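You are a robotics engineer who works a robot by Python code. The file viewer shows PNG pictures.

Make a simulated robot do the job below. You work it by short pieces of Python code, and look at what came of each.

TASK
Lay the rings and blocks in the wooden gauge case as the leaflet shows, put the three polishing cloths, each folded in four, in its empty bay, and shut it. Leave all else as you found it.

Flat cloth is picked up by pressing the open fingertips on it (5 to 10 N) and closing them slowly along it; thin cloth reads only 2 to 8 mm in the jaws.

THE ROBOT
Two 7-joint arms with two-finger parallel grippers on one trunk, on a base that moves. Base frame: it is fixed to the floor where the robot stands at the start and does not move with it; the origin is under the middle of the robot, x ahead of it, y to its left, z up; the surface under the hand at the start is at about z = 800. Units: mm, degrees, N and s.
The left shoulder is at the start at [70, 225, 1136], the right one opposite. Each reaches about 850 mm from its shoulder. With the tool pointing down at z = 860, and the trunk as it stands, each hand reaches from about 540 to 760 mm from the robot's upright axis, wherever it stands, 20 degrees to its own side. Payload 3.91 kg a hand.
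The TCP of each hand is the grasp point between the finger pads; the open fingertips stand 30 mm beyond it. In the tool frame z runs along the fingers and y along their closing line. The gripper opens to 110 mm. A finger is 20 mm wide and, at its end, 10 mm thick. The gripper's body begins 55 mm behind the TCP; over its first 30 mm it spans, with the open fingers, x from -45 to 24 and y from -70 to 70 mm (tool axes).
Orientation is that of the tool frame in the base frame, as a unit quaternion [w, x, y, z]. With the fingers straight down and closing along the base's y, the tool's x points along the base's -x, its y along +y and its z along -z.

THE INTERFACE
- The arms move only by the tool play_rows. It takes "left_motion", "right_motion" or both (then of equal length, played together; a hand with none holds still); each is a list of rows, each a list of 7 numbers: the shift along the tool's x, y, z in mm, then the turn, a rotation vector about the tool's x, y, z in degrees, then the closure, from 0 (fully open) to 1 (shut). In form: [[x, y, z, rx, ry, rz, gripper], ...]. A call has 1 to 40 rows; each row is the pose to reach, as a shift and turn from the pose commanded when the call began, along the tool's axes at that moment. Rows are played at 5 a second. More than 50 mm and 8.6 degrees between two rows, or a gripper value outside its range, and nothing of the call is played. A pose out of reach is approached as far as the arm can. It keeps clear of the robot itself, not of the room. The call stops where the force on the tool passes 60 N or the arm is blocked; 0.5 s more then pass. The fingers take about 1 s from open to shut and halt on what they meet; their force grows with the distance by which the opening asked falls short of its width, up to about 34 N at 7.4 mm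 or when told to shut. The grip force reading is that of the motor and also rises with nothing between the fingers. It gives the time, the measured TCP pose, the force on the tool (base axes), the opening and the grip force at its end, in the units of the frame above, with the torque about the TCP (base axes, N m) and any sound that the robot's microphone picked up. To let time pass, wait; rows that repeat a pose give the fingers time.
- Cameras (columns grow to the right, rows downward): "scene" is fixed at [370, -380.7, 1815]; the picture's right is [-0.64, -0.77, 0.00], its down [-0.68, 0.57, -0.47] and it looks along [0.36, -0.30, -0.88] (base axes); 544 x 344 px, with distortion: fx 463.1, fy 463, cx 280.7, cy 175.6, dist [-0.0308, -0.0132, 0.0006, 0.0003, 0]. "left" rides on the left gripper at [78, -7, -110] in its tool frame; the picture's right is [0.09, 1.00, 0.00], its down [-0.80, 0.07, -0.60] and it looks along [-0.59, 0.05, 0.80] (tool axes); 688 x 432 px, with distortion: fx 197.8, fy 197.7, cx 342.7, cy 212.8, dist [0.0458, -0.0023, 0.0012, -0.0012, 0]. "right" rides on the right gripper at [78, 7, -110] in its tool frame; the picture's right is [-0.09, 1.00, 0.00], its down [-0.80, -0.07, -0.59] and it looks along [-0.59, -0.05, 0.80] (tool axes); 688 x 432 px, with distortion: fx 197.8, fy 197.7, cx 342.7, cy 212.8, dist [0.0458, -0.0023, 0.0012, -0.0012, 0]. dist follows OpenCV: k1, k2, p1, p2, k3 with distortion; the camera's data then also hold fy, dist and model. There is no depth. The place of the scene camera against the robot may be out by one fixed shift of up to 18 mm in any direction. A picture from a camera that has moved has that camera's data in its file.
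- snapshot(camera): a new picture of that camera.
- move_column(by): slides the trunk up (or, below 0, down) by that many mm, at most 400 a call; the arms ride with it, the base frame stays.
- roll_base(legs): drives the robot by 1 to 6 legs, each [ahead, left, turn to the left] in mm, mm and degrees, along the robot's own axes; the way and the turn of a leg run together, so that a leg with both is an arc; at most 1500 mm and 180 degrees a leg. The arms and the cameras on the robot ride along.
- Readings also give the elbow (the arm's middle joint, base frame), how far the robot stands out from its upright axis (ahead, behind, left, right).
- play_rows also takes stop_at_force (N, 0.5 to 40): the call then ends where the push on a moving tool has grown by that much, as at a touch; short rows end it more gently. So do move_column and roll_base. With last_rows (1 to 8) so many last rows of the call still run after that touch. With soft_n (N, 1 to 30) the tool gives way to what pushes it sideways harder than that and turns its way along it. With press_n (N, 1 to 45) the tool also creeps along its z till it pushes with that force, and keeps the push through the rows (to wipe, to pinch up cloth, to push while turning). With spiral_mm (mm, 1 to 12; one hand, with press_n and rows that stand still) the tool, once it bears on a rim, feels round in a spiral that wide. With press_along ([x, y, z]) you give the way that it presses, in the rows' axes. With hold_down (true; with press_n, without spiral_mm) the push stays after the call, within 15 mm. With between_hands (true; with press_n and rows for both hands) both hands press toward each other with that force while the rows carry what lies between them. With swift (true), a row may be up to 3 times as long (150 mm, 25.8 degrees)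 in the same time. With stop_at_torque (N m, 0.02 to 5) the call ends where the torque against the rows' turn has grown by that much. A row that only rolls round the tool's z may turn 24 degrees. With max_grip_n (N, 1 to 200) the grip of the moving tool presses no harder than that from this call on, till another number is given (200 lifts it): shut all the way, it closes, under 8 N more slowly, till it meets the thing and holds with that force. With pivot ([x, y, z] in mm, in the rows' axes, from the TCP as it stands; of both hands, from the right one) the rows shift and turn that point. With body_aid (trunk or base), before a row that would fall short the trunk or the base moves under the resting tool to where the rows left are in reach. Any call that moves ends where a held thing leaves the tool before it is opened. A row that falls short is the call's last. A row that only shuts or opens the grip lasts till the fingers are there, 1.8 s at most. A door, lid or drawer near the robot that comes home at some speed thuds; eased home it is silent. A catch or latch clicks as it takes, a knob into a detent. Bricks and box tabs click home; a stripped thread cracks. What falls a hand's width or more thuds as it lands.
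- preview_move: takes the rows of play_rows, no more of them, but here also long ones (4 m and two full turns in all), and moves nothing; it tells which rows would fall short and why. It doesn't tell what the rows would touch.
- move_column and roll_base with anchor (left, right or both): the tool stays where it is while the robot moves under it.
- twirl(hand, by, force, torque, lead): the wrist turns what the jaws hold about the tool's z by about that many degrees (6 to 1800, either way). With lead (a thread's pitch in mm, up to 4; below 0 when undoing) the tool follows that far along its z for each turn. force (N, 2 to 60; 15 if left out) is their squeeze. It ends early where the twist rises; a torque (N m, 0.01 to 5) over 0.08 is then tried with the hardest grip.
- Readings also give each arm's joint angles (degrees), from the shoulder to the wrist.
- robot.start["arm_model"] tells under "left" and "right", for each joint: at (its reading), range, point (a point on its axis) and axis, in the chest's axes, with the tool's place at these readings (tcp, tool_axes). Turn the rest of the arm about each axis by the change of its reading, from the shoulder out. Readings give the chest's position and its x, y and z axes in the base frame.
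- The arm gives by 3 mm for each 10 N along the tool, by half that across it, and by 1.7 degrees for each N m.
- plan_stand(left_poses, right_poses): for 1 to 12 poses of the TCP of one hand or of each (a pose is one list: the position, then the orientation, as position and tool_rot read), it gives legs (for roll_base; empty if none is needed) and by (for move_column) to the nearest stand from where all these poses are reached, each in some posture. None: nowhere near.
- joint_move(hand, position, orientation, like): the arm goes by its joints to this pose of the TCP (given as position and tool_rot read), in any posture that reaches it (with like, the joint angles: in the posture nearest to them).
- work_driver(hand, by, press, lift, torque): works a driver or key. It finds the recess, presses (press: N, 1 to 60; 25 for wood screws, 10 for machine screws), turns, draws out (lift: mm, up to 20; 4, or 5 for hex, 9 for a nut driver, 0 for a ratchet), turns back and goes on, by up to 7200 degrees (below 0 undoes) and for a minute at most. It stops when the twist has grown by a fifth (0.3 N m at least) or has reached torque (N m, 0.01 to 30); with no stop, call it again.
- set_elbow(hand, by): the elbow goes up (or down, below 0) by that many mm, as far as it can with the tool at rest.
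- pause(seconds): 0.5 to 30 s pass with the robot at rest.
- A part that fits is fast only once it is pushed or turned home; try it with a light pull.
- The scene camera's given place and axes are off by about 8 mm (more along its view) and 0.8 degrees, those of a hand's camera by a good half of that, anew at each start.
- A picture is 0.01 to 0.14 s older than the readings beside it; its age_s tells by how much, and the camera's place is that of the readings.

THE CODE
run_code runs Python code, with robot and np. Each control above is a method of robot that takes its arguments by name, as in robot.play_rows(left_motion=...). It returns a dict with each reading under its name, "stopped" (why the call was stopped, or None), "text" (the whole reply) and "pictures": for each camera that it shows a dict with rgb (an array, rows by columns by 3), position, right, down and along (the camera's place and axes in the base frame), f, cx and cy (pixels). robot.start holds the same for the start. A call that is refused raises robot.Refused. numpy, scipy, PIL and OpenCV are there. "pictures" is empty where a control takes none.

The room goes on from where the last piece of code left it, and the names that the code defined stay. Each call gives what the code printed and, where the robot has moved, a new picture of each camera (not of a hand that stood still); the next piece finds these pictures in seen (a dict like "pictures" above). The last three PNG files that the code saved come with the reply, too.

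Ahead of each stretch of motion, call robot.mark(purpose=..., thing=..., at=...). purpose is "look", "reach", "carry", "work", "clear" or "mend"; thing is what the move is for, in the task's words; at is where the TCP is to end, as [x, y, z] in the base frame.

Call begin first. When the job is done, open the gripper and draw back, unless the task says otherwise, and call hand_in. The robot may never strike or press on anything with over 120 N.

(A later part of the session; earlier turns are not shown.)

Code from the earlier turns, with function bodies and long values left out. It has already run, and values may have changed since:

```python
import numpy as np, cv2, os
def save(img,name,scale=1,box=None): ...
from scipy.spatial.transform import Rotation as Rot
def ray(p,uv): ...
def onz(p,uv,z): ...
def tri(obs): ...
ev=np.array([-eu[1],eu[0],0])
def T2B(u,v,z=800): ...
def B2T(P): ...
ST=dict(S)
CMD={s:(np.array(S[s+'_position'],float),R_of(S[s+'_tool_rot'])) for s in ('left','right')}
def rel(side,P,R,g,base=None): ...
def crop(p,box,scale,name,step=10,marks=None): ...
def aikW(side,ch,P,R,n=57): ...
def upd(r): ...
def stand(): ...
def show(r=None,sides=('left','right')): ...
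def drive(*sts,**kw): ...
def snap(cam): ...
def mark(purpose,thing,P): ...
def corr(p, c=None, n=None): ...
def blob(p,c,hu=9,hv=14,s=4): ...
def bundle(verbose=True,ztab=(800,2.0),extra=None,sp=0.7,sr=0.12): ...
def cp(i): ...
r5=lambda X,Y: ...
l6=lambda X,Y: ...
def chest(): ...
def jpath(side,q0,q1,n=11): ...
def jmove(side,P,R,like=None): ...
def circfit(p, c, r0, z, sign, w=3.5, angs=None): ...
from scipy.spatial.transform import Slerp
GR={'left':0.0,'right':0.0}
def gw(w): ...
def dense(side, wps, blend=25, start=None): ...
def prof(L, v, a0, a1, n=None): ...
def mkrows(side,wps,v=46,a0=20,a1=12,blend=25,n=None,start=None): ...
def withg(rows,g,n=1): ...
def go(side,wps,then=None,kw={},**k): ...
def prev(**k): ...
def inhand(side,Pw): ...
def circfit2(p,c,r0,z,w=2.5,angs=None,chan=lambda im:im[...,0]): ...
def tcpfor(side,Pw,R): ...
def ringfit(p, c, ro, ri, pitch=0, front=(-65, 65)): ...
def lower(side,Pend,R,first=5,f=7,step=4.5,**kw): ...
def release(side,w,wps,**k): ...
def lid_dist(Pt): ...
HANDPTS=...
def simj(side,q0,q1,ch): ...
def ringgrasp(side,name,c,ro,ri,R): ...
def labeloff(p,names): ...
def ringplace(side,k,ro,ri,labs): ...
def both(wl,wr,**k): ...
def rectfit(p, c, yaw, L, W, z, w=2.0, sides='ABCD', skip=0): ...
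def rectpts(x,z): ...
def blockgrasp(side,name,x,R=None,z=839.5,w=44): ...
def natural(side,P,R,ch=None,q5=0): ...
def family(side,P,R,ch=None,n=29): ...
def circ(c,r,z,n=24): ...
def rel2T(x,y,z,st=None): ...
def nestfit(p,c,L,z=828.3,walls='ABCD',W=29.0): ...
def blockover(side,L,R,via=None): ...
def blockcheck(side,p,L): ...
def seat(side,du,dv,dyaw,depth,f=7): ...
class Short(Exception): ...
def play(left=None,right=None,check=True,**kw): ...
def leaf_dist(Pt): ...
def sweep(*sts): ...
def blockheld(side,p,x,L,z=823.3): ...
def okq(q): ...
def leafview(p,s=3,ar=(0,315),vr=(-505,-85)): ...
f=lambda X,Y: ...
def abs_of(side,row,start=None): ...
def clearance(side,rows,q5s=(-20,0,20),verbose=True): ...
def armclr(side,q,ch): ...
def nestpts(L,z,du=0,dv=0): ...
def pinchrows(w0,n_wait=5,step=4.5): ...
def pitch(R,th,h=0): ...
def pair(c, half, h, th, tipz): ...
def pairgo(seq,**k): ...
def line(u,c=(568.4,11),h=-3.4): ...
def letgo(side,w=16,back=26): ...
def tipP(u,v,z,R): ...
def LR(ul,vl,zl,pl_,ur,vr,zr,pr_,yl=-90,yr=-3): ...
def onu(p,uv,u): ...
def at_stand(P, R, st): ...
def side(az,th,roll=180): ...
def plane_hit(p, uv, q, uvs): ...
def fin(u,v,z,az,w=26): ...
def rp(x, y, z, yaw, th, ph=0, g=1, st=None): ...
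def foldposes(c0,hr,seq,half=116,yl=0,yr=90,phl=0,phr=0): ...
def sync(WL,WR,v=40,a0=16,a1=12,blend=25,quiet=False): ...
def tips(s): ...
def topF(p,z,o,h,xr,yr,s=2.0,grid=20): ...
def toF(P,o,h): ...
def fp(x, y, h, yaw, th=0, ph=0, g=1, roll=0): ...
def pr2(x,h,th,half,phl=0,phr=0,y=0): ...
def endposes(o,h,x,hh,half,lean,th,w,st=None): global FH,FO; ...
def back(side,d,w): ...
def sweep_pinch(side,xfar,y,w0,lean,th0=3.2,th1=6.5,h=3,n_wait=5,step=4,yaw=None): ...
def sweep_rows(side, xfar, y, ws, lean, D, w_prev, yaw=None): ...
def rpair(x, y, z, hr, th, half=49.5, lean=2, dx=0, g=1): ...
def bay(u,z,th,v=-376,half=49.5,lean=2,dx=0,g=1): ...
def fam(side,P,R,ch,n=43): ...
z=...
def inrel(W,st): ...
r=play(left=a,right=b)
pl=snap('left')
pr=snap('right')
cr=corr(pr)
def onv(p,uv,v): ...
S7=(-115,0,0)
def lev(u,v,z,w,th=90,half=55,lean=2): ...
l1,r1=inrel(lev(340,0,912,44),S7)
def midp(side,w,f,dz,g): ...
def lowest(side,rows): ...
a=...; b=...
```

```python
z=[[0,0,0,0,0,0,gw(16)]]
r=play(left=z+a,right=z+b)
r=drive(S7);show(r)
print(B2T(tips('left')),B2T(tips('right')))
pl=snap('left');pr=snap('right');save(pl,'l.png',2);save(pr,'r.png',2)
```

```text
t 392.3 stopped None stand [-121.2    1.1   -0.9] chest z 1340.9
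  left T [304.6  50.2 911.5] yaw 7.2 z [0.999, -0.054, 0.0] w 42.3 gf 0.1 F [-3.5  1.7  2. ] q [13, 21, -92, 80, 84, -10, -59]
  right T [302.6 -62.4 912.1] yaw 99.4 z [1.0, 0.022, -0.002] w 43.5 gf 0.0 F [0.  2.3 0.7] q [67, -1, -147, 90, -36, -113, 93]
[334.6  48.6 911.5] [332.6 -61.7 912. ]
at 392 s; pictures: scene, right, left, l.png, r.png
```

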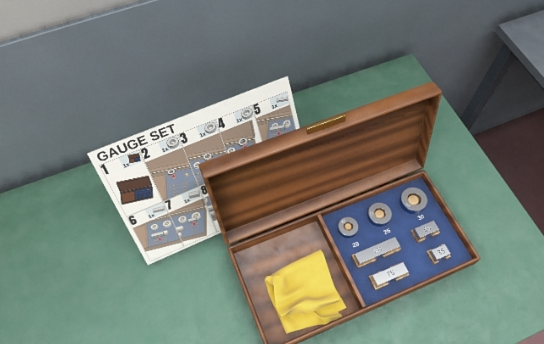

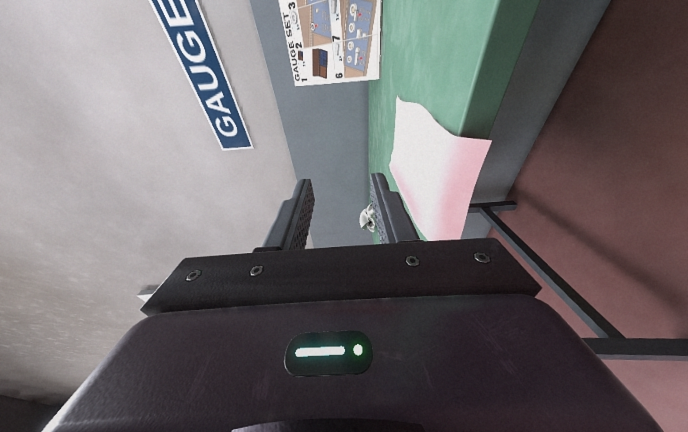

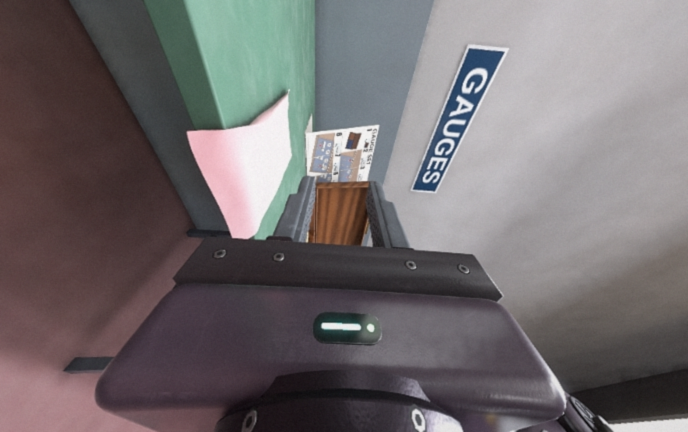

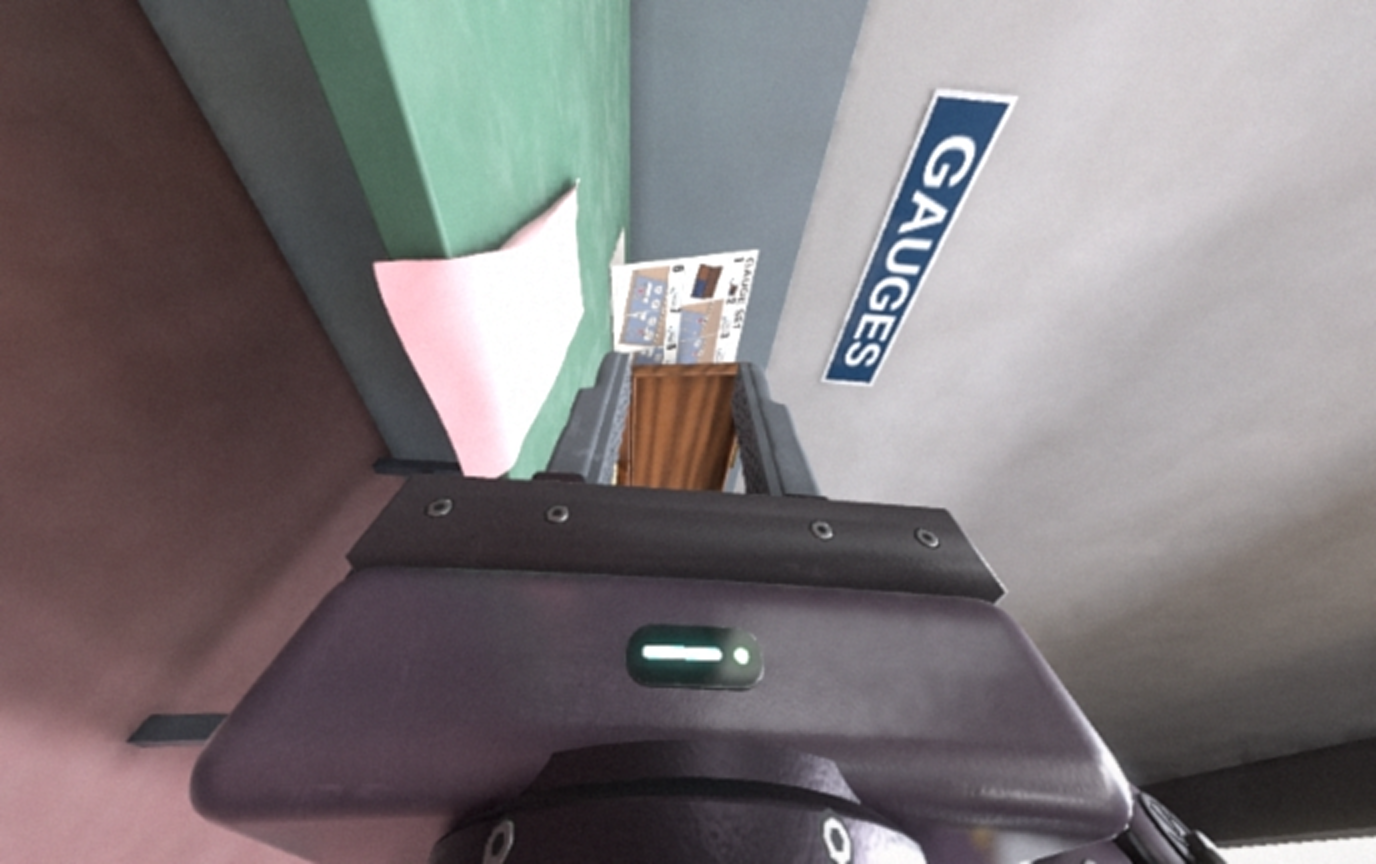

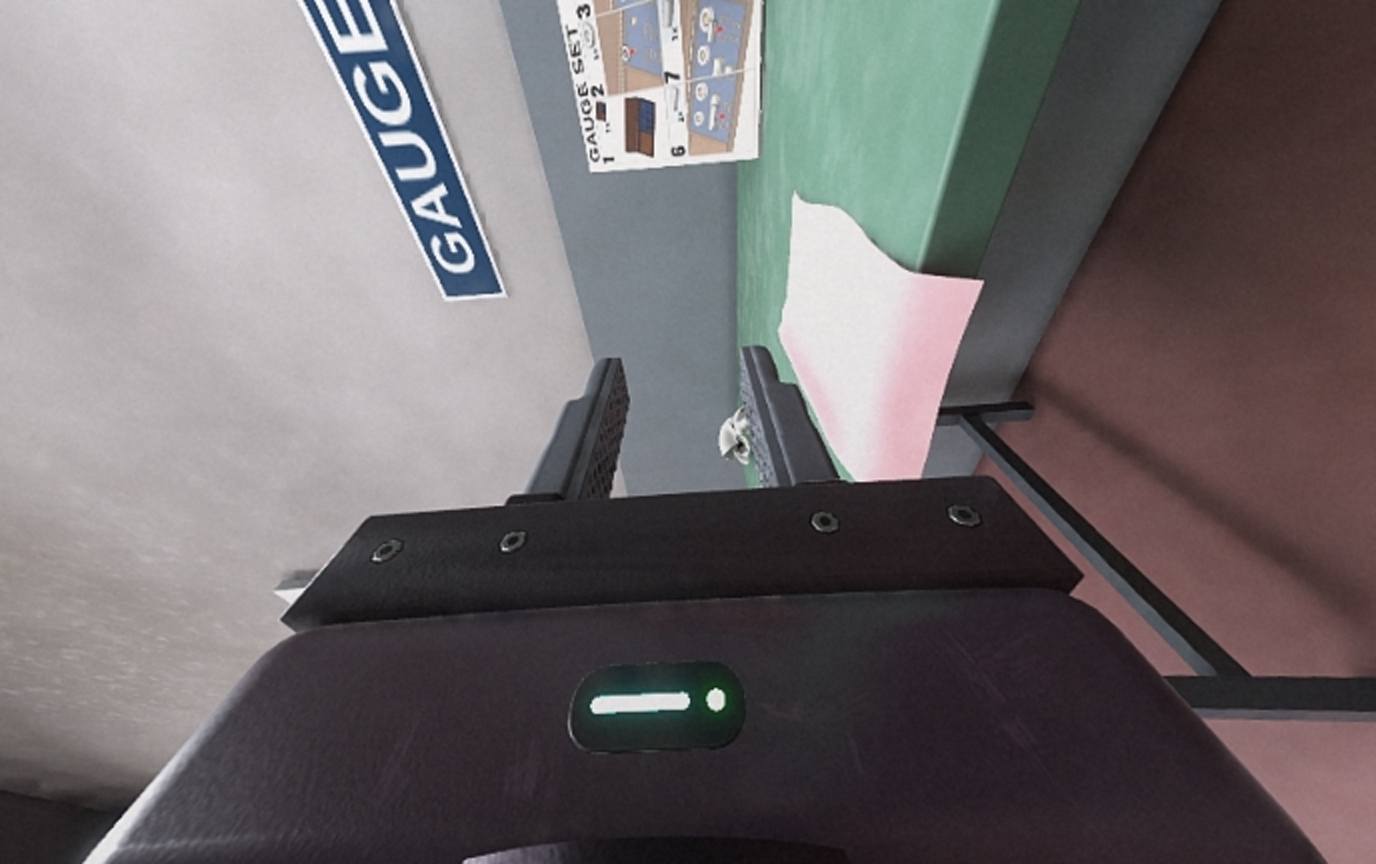

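```python
seqs=[lev(386,-2,912,30),lev(392,-2,960,0,80),lev(400,-2,1030,0,62),lev(400,-2,1085,0,50)]
a,b=sync([w[0] for w in seqs],[w[1] for w in seqs]);prev(left=a,right=b)
Q,m=aikW('right',chest(),*CMD['right'],85)
for q,mm in list(zip(Q,m))[::4]: print(np.round(q),round(mm))
print(B2T(ST['right_elbow']),B2T(ST['left_elbow']))
```

```text
rows 9 tips apart 110..110 end 110
every row is in reach
[  64.    2. -142.   88.  -50. -115.  102.] 0
[  66.    0. -145.   89.  -42. -114.   97.] 1
[ -34.  -20.   -7.   92.   -8.   28. -115.] 3
[ -33.  -16.  -13.   93.    0.   28. -110.] 7
[ -31.  -11.  -18.   92.    8.   28. -105.] 12
[-30.  -7. -23.  92.  16.  27. -99.] 16
[-27.  -2. -28.  92.  24.  26. -94.] 21
[-24.   2. -34.  91.  32.  24. -89.] 25
[-21.   6. -40.  90.  40.  21. -84.] 29
[-17.  10. -47.  88.  48.  18. -79.] 33
[-12.  14. -55.  87.  56.  14. -74.] 28
[ -6.  17. -64.  85.  64.   8. -69.] 20
[  2.  19. -75.  83.  72.   2. -64.] 12
[ 10.  20. -87.  81.  80.  -7. -60.] 4
[ 214.7 -218.6 1210. ] [  17.7  306.5 1060. ]
at 392 s; pictures: scene
```

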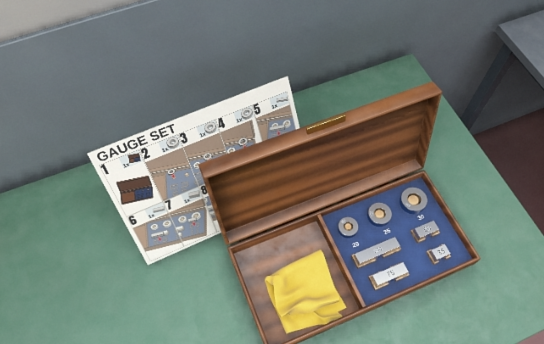

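```python
r=upd(robot.move_column(by=-119));show(r)
pl0,pr0=pl,pr
pl=snap('left');pr=snap('right');crop(pl,(240,90,440,250),5,'a.png');crop(pr,(240,90,440,250),5,'b.png')
```

```text
t 394.4 stopped None stand [-121.3    0.7   -0.9] chest z 1221.5
  left T [303.8  48.3 793.6] yaw 7.2 z [0.999, -0.054, 0.0] w 42.3 gf 0.1 F [-1.7  3.   1.8] q [13, 21, -92, 81, 84, -10, -59]
  right T [301.8 -63.9 794.2] yaw 17.5 z [1.0, 0.024, 0.0] w 43.5 gf 0.0 F [ 0.5  1.5 -0.6] q [67, -1, -147, 91, -36, -113, 93]
at 394 s; pictures: scene, right, left, a.png, b.png
```

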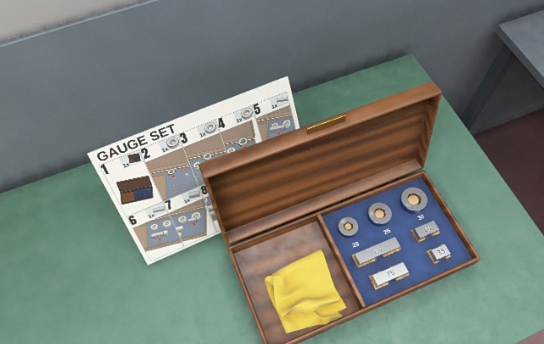

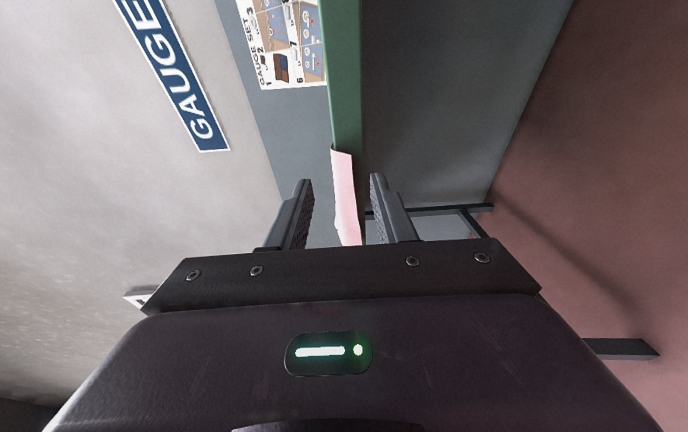

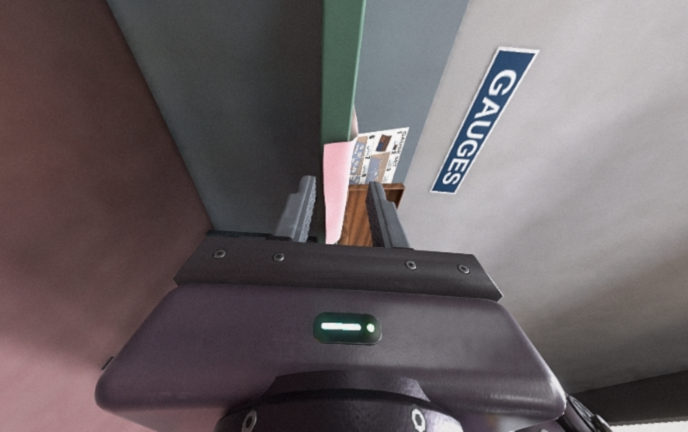

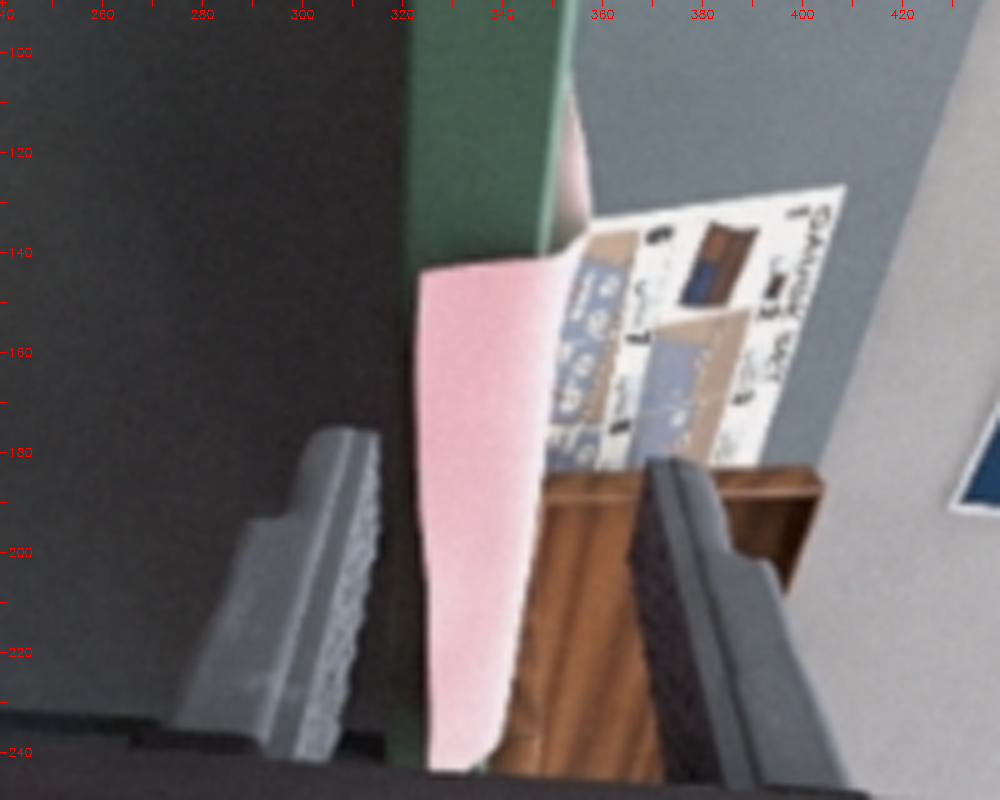

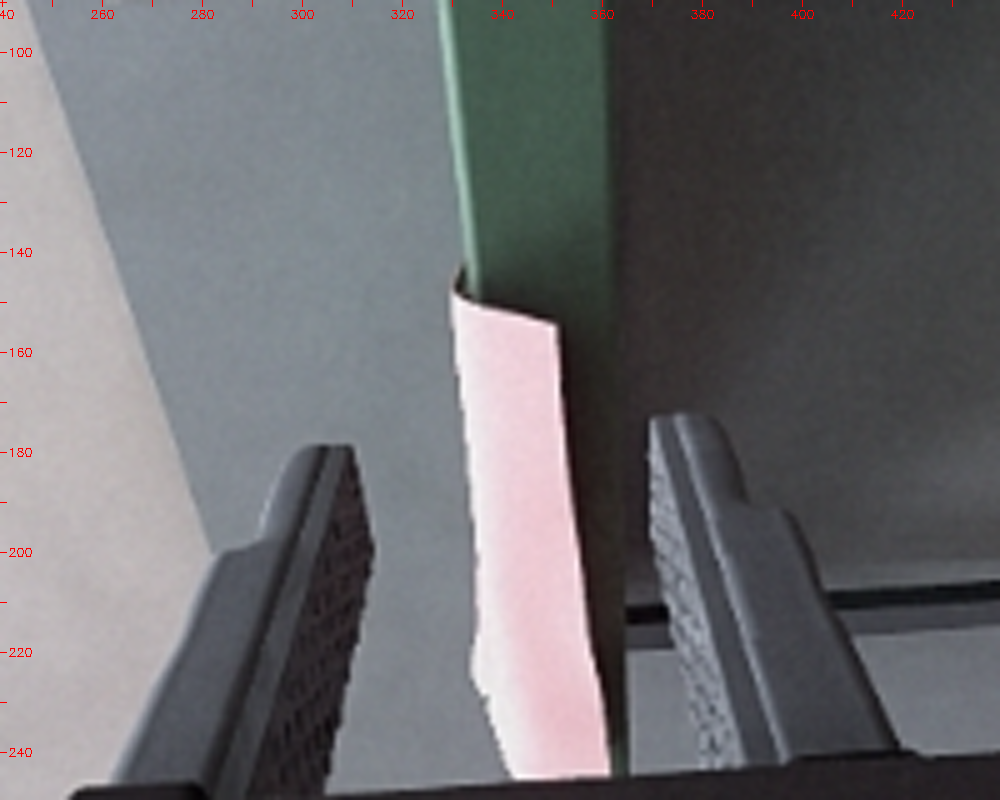

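```python
cl=corr(pl);cr=corr(pr);cl0=corr(pl0);cr0=corr(pr0)
for n,o in [('fold corner',[(cl,(323.5,143.5)),(cl0,(187,131.5))]),('fold at edge',[(cl,(349,140.5)),(cl0,(224,129))]),('open corner',[(cr,(351,154)),(cr0,(491.5,140.5))]),('open at edge',[(cr,(334,150.5)),(cr0,(458,136))])]:
    X,e=tri(o);print(n,B2T(X),e)
print([np.round(B2T(plane_hit(cr,uv,cr0,[(459,135),(480,66),(499,0)])),1).tolist() for uv in [(335.5,145),(331,115),(328,90)]])
print([np.round(B2T(plane_hit(cl,uv,cl0,[(224,128),(205,65),(185,0)])),1).tolist() for uv in [(347.5,138),(351,110),(354,90)]])
print('far end',np.round(B2T(onz(cl0,(288.5,90),803))),np.round(B2T(onz(cr0,(397,95),802))))
```

```text
fold corner [379.3  65.3 776.2] [0.4, 0.4]
fold at edge [393.5  65.7 800.3] [0.1, 0.1]
open corner [369.7 -72.4 784.1] [0.6, 0.6]
open at edge [391.9 -70.1 800.3] [0.6, 0.6]
[[394.3, -73.9, 798.4], [391.6, -101.3, 799.2], [390.8, -120.1, 799.3]]
[[396.8, 66.8, 798.7], [396.1, 92.2, 799.0], [394.9, 107.7, 799.6]]
far end [668.  56. 803.] [644. -73. 802.]
at 394 s; pictures: none, as the robot has not moved
```

```python
def cl_(u,zin,w,v=-3,half=55): return lev(u,v,zin+w/2,w,half=half)
mark('reach','pink polishing cloth',cl_(388,799.5,3)[0][0])
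W=[cl_(355,766,46),cl_(388.5,766,46),cl_(388.5,776,40),cl_(384,785,32),cl_(380.5,793,24),cl_(380,799.5,18),cl_(388.5,799.5,12)]
a,b=sync([w[0] for w in W],[w[1] for w in W],v=9,a0=7,a1=4,blend=3)
r=play(left=a,right=b);show(r)
pl=snap('left');pr=snap('right');crop(pl,(280,130,410,250),7,'a.png');crop(pr,(280,130,410,250),7,'b.png')
```

```text
rows 11 tips apart 110..110 end 110
t 397.4 stopped None stand [-121.3    0.7   -0.9] chest z 1222.1
  | left joints allow a turn about the tool's z of: [110.0, -150.0]
  | right joints allow a turn about the tool's z of: [70.0, -60.0]
  left T [358.3  53.6 805.1] yaw -172.3 z [0.999, -0.036, -0.001] w 11.1 gf 0.1 F [-3.9  3.   1.1] q [10, 20, -77, 81, 72, -6, -62]
  right T [359.1 -59.4 804.7] yaw 163.1 z [0.999, 0.033, -0.001] w 11.1 gf 0.0 F [0.1 0.8 0.1] q [70, -2, -144, 84, -51, -106, 105]
at 397 s; pictures: scene, right, left, a.png, b.png
```

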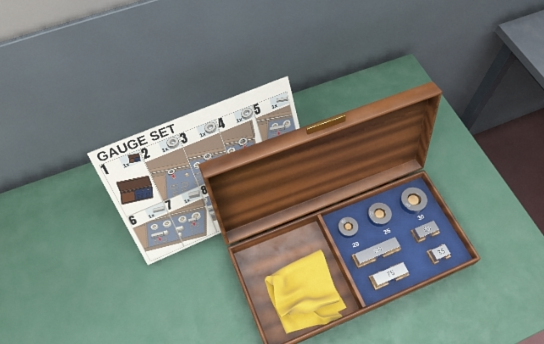

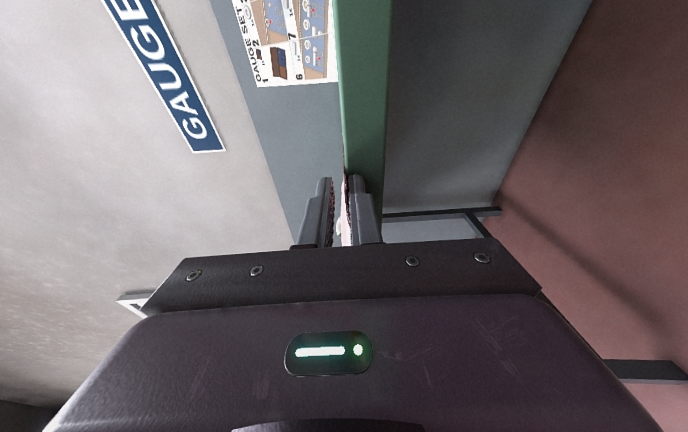

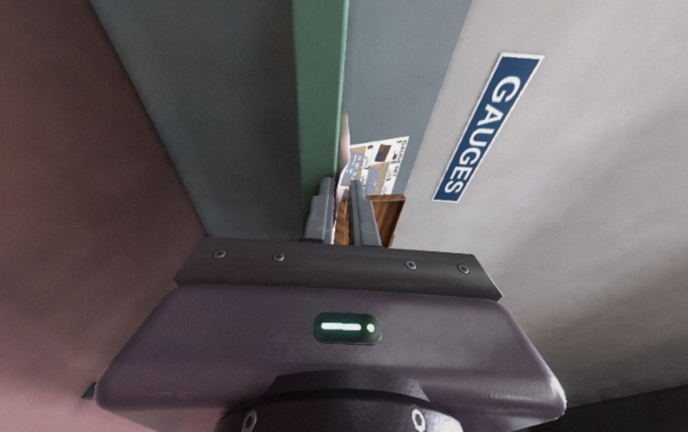

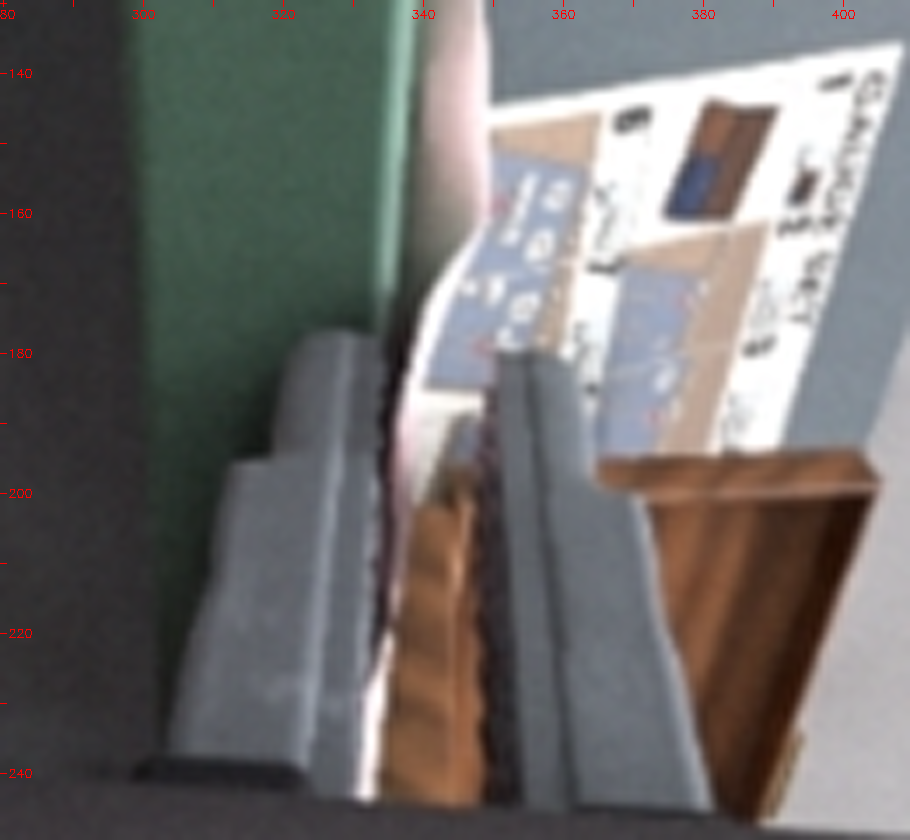

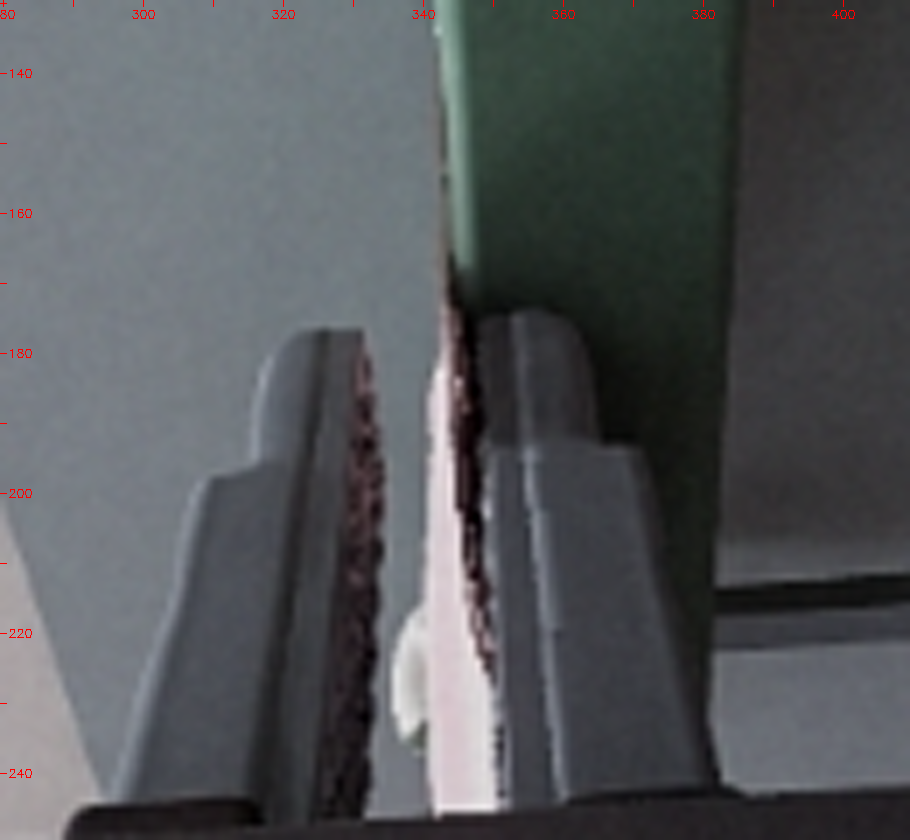

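```python
mark('carry','pink polishing cloth',T2B(640,-377,850))
L_,R_=lev(388.5,-3,801.5,0)
r=play(left=[rel('left',L_[0],L_[1],1.0)]*2,right=[rel('right',R_[0],R_[1],1.0)]*2);show(r)
assert ST['left_gripper_width']>1.2 and ST['right_gripper_width']>1.2
r=upd(robot.move_column(by=118))
W=[lev(410,-3,990,0,76,half=54.5),lev(400,-3,1085,0,58,half=54.5),lev(335,-5,1112,0,52,half=54.5)]
a,b=sync([w[0] for w in W],[w[1] for w in W],v=28,a0=12,a1=7)
r=play(left=a,right=b);show(r)
pl=snap('left');pr=snap('right');save(pl,'l.png',2);save(pr,'r.png',2)
```

```text
t 398.5 stopped None stand [-121.3    0.7   -0.9] chest z 1222.1
  | left joints allow a turn about the tool's z of: [120.0, -150.0]
  | right joints allow a turn about the tool's z of: [70.0, -60.0]
  left T [358.7  52.9 801.1] yaw 19.1 z [0.999, -0.035, 0.002] w 2.1 gf 34.3 F [-3.   1.9  1.6] q [10, 19, -77, 80, 72, -6, -60]
  right T [358.1 -58.2 801.9] yaw 9.7 z [0.999, 0.035, -0.001] w 2.1 gf 33.4 F [1.  0.5 0.2] q [70, -2, -145, 84, -51, -106, 106]
rows 12 tips apart 109..109 end 109
left hand would fall short: row 9, 10, 11, 12 (row 9: the arm would meet the robot's body; short by 3.0 mm and 0.0 degrees; another posture of the arm reaches the last pose; with body_aid the robot looks for a place from which the rows are in reach)
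Traceback (most recent call last):
  File "code166", line 8, in <module>
    r=play(left=a,right=b);show(r)
  File "code55", line 8, in play
    if 'every row' not in rr['text']: print(rr['text']);raise Short()
                                                        ^^^^^^^^^^^^^
Short
at 401 s; pictures: scene, right, left
```

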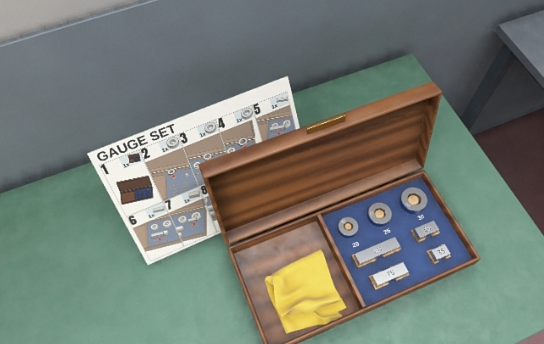

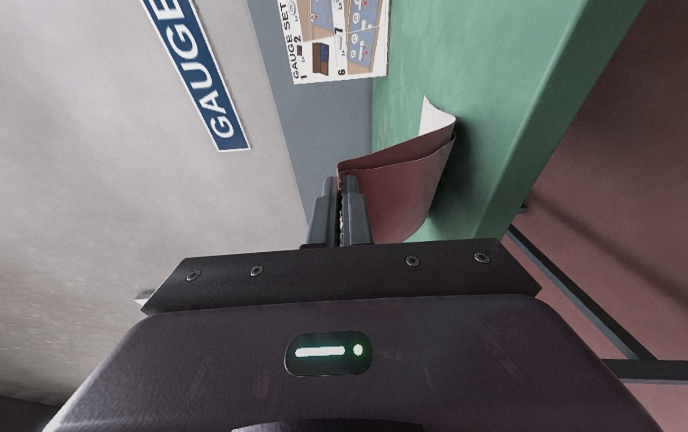

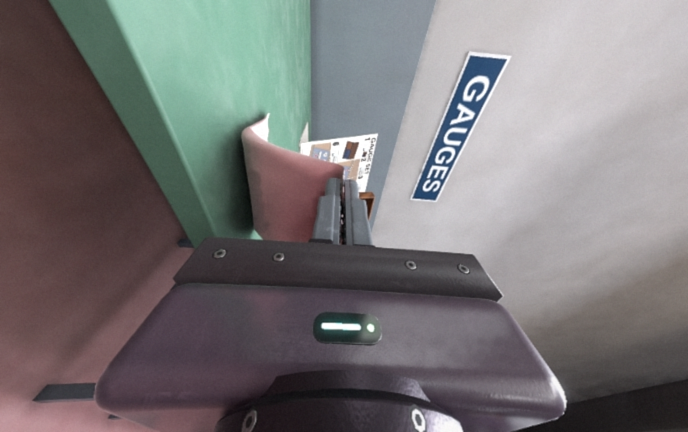

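```python
show()
def bayseq(ua,th0,half=54.5):
    S=(ua,-377,0)
    W=[bay(528,1112,th0,half=half),bay(526,1088,th0-2,half=half),bay(600,1076,th0-8,half=half),bay(700,1010,45,half=half),bay(795,962,38,half=half),bay(785,935,34,half=half),bay(730,935,28,half=half),bay(670,890,22,half=half),bay(635,835,20,half=half)]
    return [[(*at_stand(x[0],x[1],S),x[2]) for x in w] for w in W]
for ua,th0 in ((80,60),(80,68),(50,60),(100,70)):
    Wb=bayseq(ua,th0);W=[lev(410,-3,990,0,80,half=54.5),lev(400,-3,1085,0,th0+6,half=54.5)]+Wb
    a,b=sync([w[0] for w in W],[w[1] for w in W],v=46,blend=12);print(ua,th0);prev(left=a,right=b)
```

```text
t 400.5 stopped None stand [-121.3    0.7   -0.9] chest z 1339.9
  left T [358.9  53.4 918.8] yaw 19.1 z [0.999, -0.035, 0.002] w 2.1 gf 33.5 F [-2.4  3.2  0.9] q [10, 19, -78, 80, 72, -6, -60]
  right T [359.  -57.8 918.9] yaw 9.7 z [0.999, 0.035, -0.001] w 2.1 gf 33.9 F [-0.3  1.9  0. ] q [70, -3, -145, 83, -51, -106, 106]
rows 20 tips apart 109..109 end 109
80 60
left hand would fall short: row 7 (row 7: the arm would meet the robot's body; short by 30.0 mm and 4.0 degrees; another posture of the arm reaches the last pose; with body_aid the robot looks for a place from which the rows are in reach)
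rows 20 tips apart 109..109 end 109
80 68
left hand would fall short: row 7 (row 7: the arm would meet the robot's body; short by 25.0 mm and 4.0 degrees; another posture of the arm reaches the last pose; with body_aid the robot looks for a place from which the rows are in reach)
rows 19 tips apart 109..109 end 109
50 60
left hand would fall short: row 6, 11 (row 6: the arm would meet the robot's body; short by 5.0 mm and 1.0 degrees; another posture of the arm reaches the last pose; with body_aid the robot looks for a place from which the rows are in reach)
rows 20 tips apart 109..109 end 109
100 70
left hand would fall short: row 6, 7, 8 (row 6: the arm would meet the robot's body; short by 7.0 mm and 0.0 degrees; another posture of the arm reaches the last pose; with body_aid the robot looks for a place from which the rows are in reach)
at 401 s; pictures: scene
```

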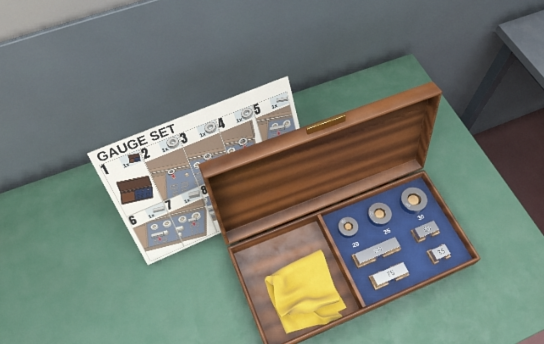

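```python
def bayseq(ua,va,th0,dz=0,half=54.5):
    S=(ua,va,0)
    W=[bay(528,1112,th0,half=half),bay(526,1088,th0-2,half=half),bay(600,1076,th0-8,half=half),bay(700,1010,45,half=half),bay(795,962,38,half=half),bay(785,935,34,half=half),bay(730,935,28,half=half),bay(670,890,24,half=half),bay(635,835,22,half=half)]
    return [[(at_stand(x[0],x[1],S)[0]-[0,0,dz],at_stand(x[0],x[1],S)[1],x[2]) for x in w] for w in W]
for ua,va,th0,dz in ((90,-377,56,60),(90,-410,60,0),(90,-400,58,40),(90,-430,60,0)):
    Wb=bayseq(ua,va,th0,dz);W=[lev(410,5,990-dz/2,0,80,half=54.5),lev(400,15,1085-dz,0,th0+6,half=54.5)]+Wb
    a,b=sync([w[0] for w in W],[w[1] for w in W],v=40,blend=12);print(ua,va,th0,dz);prev(left=a,right=b)
```

```text
rows 22 tips apart 109..109 end 109
90 -377 56 60
left hand would fall short: row 7 (row 7: the arm would meet the robot's body; short by 4.0 mm and 0.0 degrees; another posture of the arm reaches the last pose; with body_aid the robot looks for a place from which the rows are in reach)
rows 22 tips apart 109..109 end 109
90 -410 60 0
left hand would fall short: row 7, 8 (row 7: the arm would meet the robot's body; short by 16.0 mm and 1.0 degrees; another posture of the arm reaches the last pose; with body_aid the robot looks for a place from which the rows are in reach)
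right hand would fall short: row 8 (row 8: the arm would meet the robot's body; short by 15.0 mm and 2.0 degrees; another posture of the arm reaches the last pose; with body_aid the robot looks for a place from which the rows are in reach)
rows 22 tips apart 109..109 end 109
90 -400 58 40
left hand would fall short: row 7 (row 7: the arm would meet the robot's body; short by 17.0 mm and 1.0 degrees; another posture of the arm reaches the last pose; with body_aid the robot looks for a place from which the rows are in reach)
rows 23 tips apart 109..109 end 109
90 -430 60 0
left hand would fall short: row 8, 9 (row 8: the arm would meet the robot's body; short by 34.0 mm and 3.0 degrees; another posture of the arm reaches the last pose; with body_aid the robot looks for a place from which the rows are in reach)
right hand would fall short: row 8, 9 (row 8: the arm would meet the robot's body; short by 23.0 mm and 2.0 degrees; another posture of the arm reaches the last pose; with body_aid the robot looks for a place from which the rows are in reach)
at 401 s; pictures: scene
```

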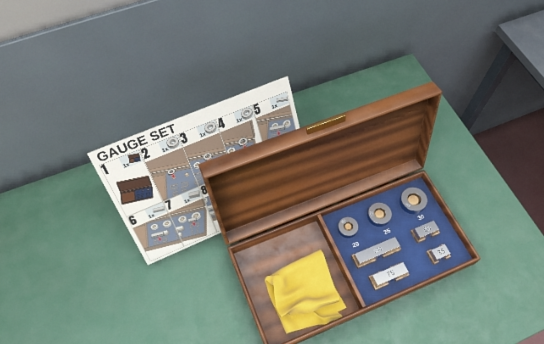

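```python
W=[lev(412,-3,990,0,80,half=54.5),lev(412,-5,1070,0,66,half=54.5),lev(410,-6,1108,0,60,half=54.5)]
a,b=sync([w[0] for w in W],[w[1] for w in W],v=26,a0=12,a1=7)
r=play(left=a,right=b);show(r)
pl=snap('left');pr=snap('right');save(pl,'l.png',2);save(pr,'r.png',2)
```

```text
rows 10 tips apart 109..109 end 109
t 404.3 stopped None stand [-121.3    0.7   -0.9] chest z 1340.3
  | left joints allow a turn about the tool's z of: [50.0, -100.0]
  | right joints allow a turn about the tool's z of: [150.0, -160.0]
  left T [ 385.    48.5 1123. ] yaw -89.9 z [0.864, -0.037, -0.501] w 2.1 gf 33.8 F [-2.9  2.6 -0.3] q [18, 10, -56, 121, 84, -62, -122]
  right T [ 383.5  -61.3 1123.7] yaw 89.7 z [0.866, 0.039, -0.499] w 2.1 gf 33.9 F [-0.8  1.4  1.5] q [100, 23, -109, 121, -79, -60, 98]
at 405 s; pictures: scene, right, left, l.png, r.png
```

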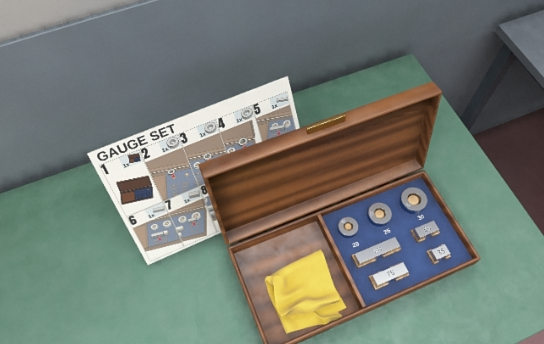

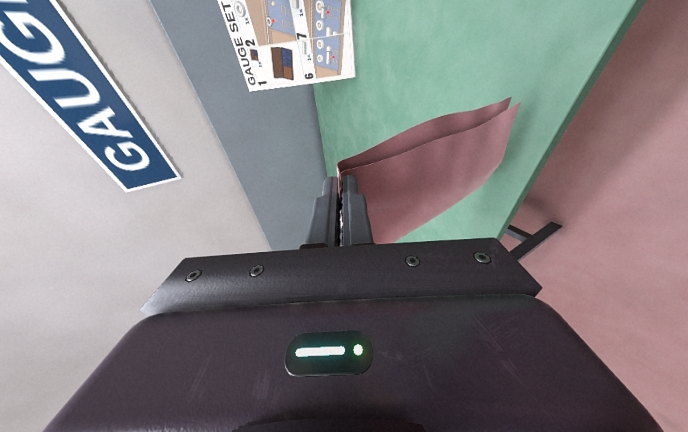

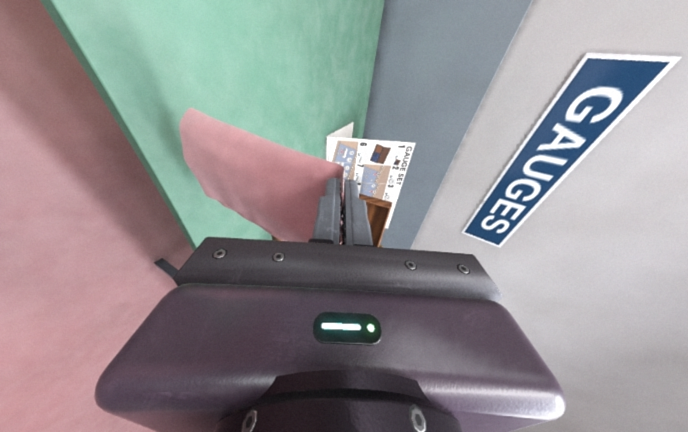

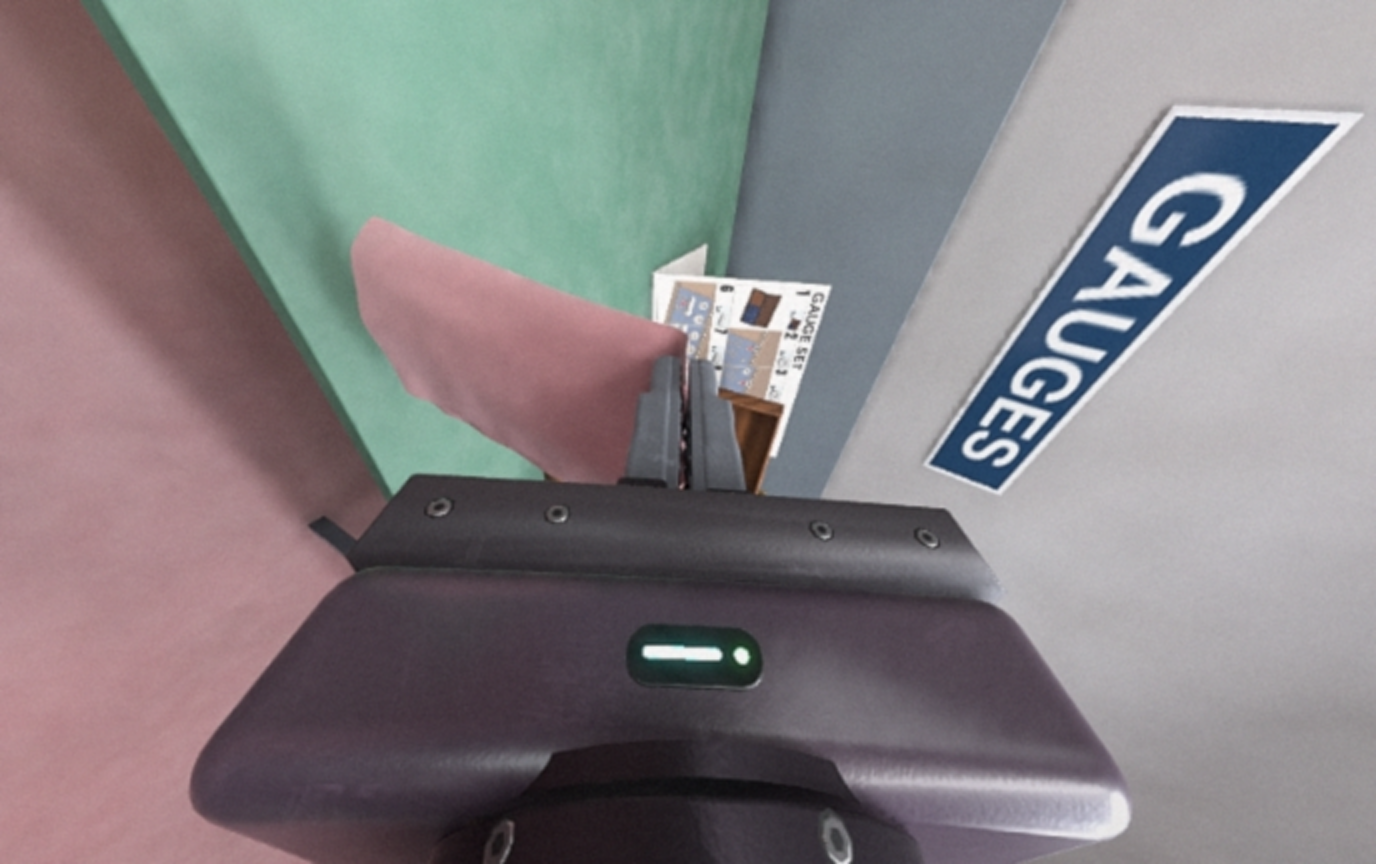

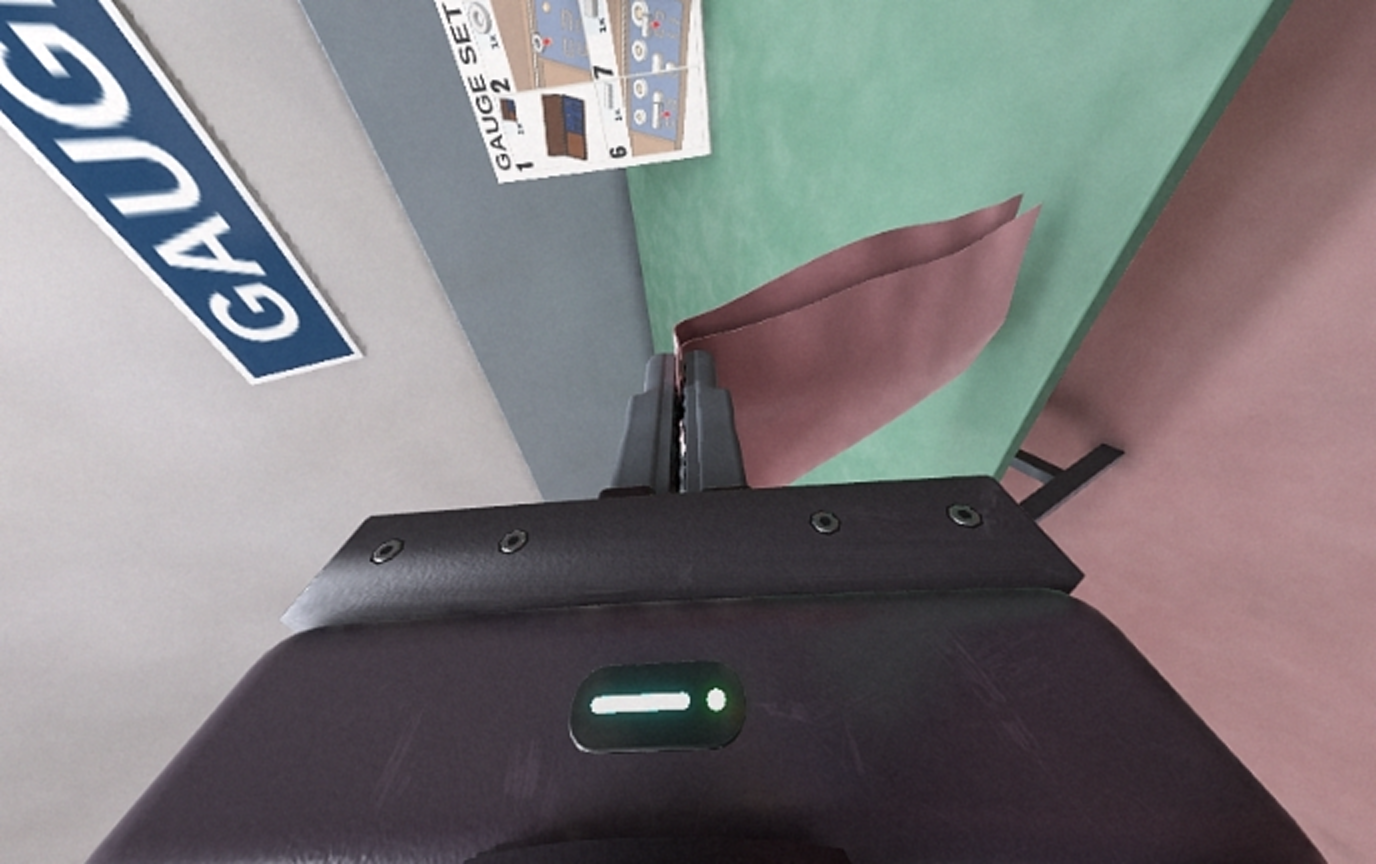

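```python
S8=(100,-372,0);sweep(S8)
r=drive(S8);show(r);print(B2T(tips('left')),B2T(tips('right')))
def bp(u,z,th,v=-376,dx=0,g=1): return bay(u,z,th,v=v,half=54.5,dx=dx,g=g)
W=[bp(628,1084,57),bp(655,1072,54),bp(700,1058,50),bp(745,1035,46),bp(782,1000,41),bp(796,960,36),bp(790,932,33),bp(745,928,29),bp(708,905,26)]
a,b=sync([w[0] for w in W],[w[1] for w in W],v=20,a0=10,a1=7,blend=12);prev(left=a,right=b)
pl=snap('left');pr=snap('right');save(pl,'l.png',2);save(pr,'r.png',2)
```

```text
clearance lid, leaflet {'left': [224.0, 350.0], 'right': [224.0, 350.0]} axis to table leg 599
t 407.8 stopped None stand [ 100.  -371.3    0.4] chest z 1340.3
  left T [ 600.4 -308.7 1123.2] yaw -88.7 z [0.865, -0.021, -0.501] w 2.1 gf 34.0 F [-2.5  1.2 -0.1] q [18, 11, -57, 122, 84, -61, -122]
  right T [ 601.6 -419.6 1124.1] yaw 91.0 z [0.866, 0.056, -0.497] w 2.1 gf 33.2 F [-0.8  1.8  0.7] q [99, 23, -109, 121, -79, -61, 99]
[ 626.4 -309.4 1108.2] [ 627.6 -417.9 1109.2]
rows 20 tips apart 109..109 end 109
every row is in reach
at 409 s; pictures: scene, right, left, l.png, r.png
```

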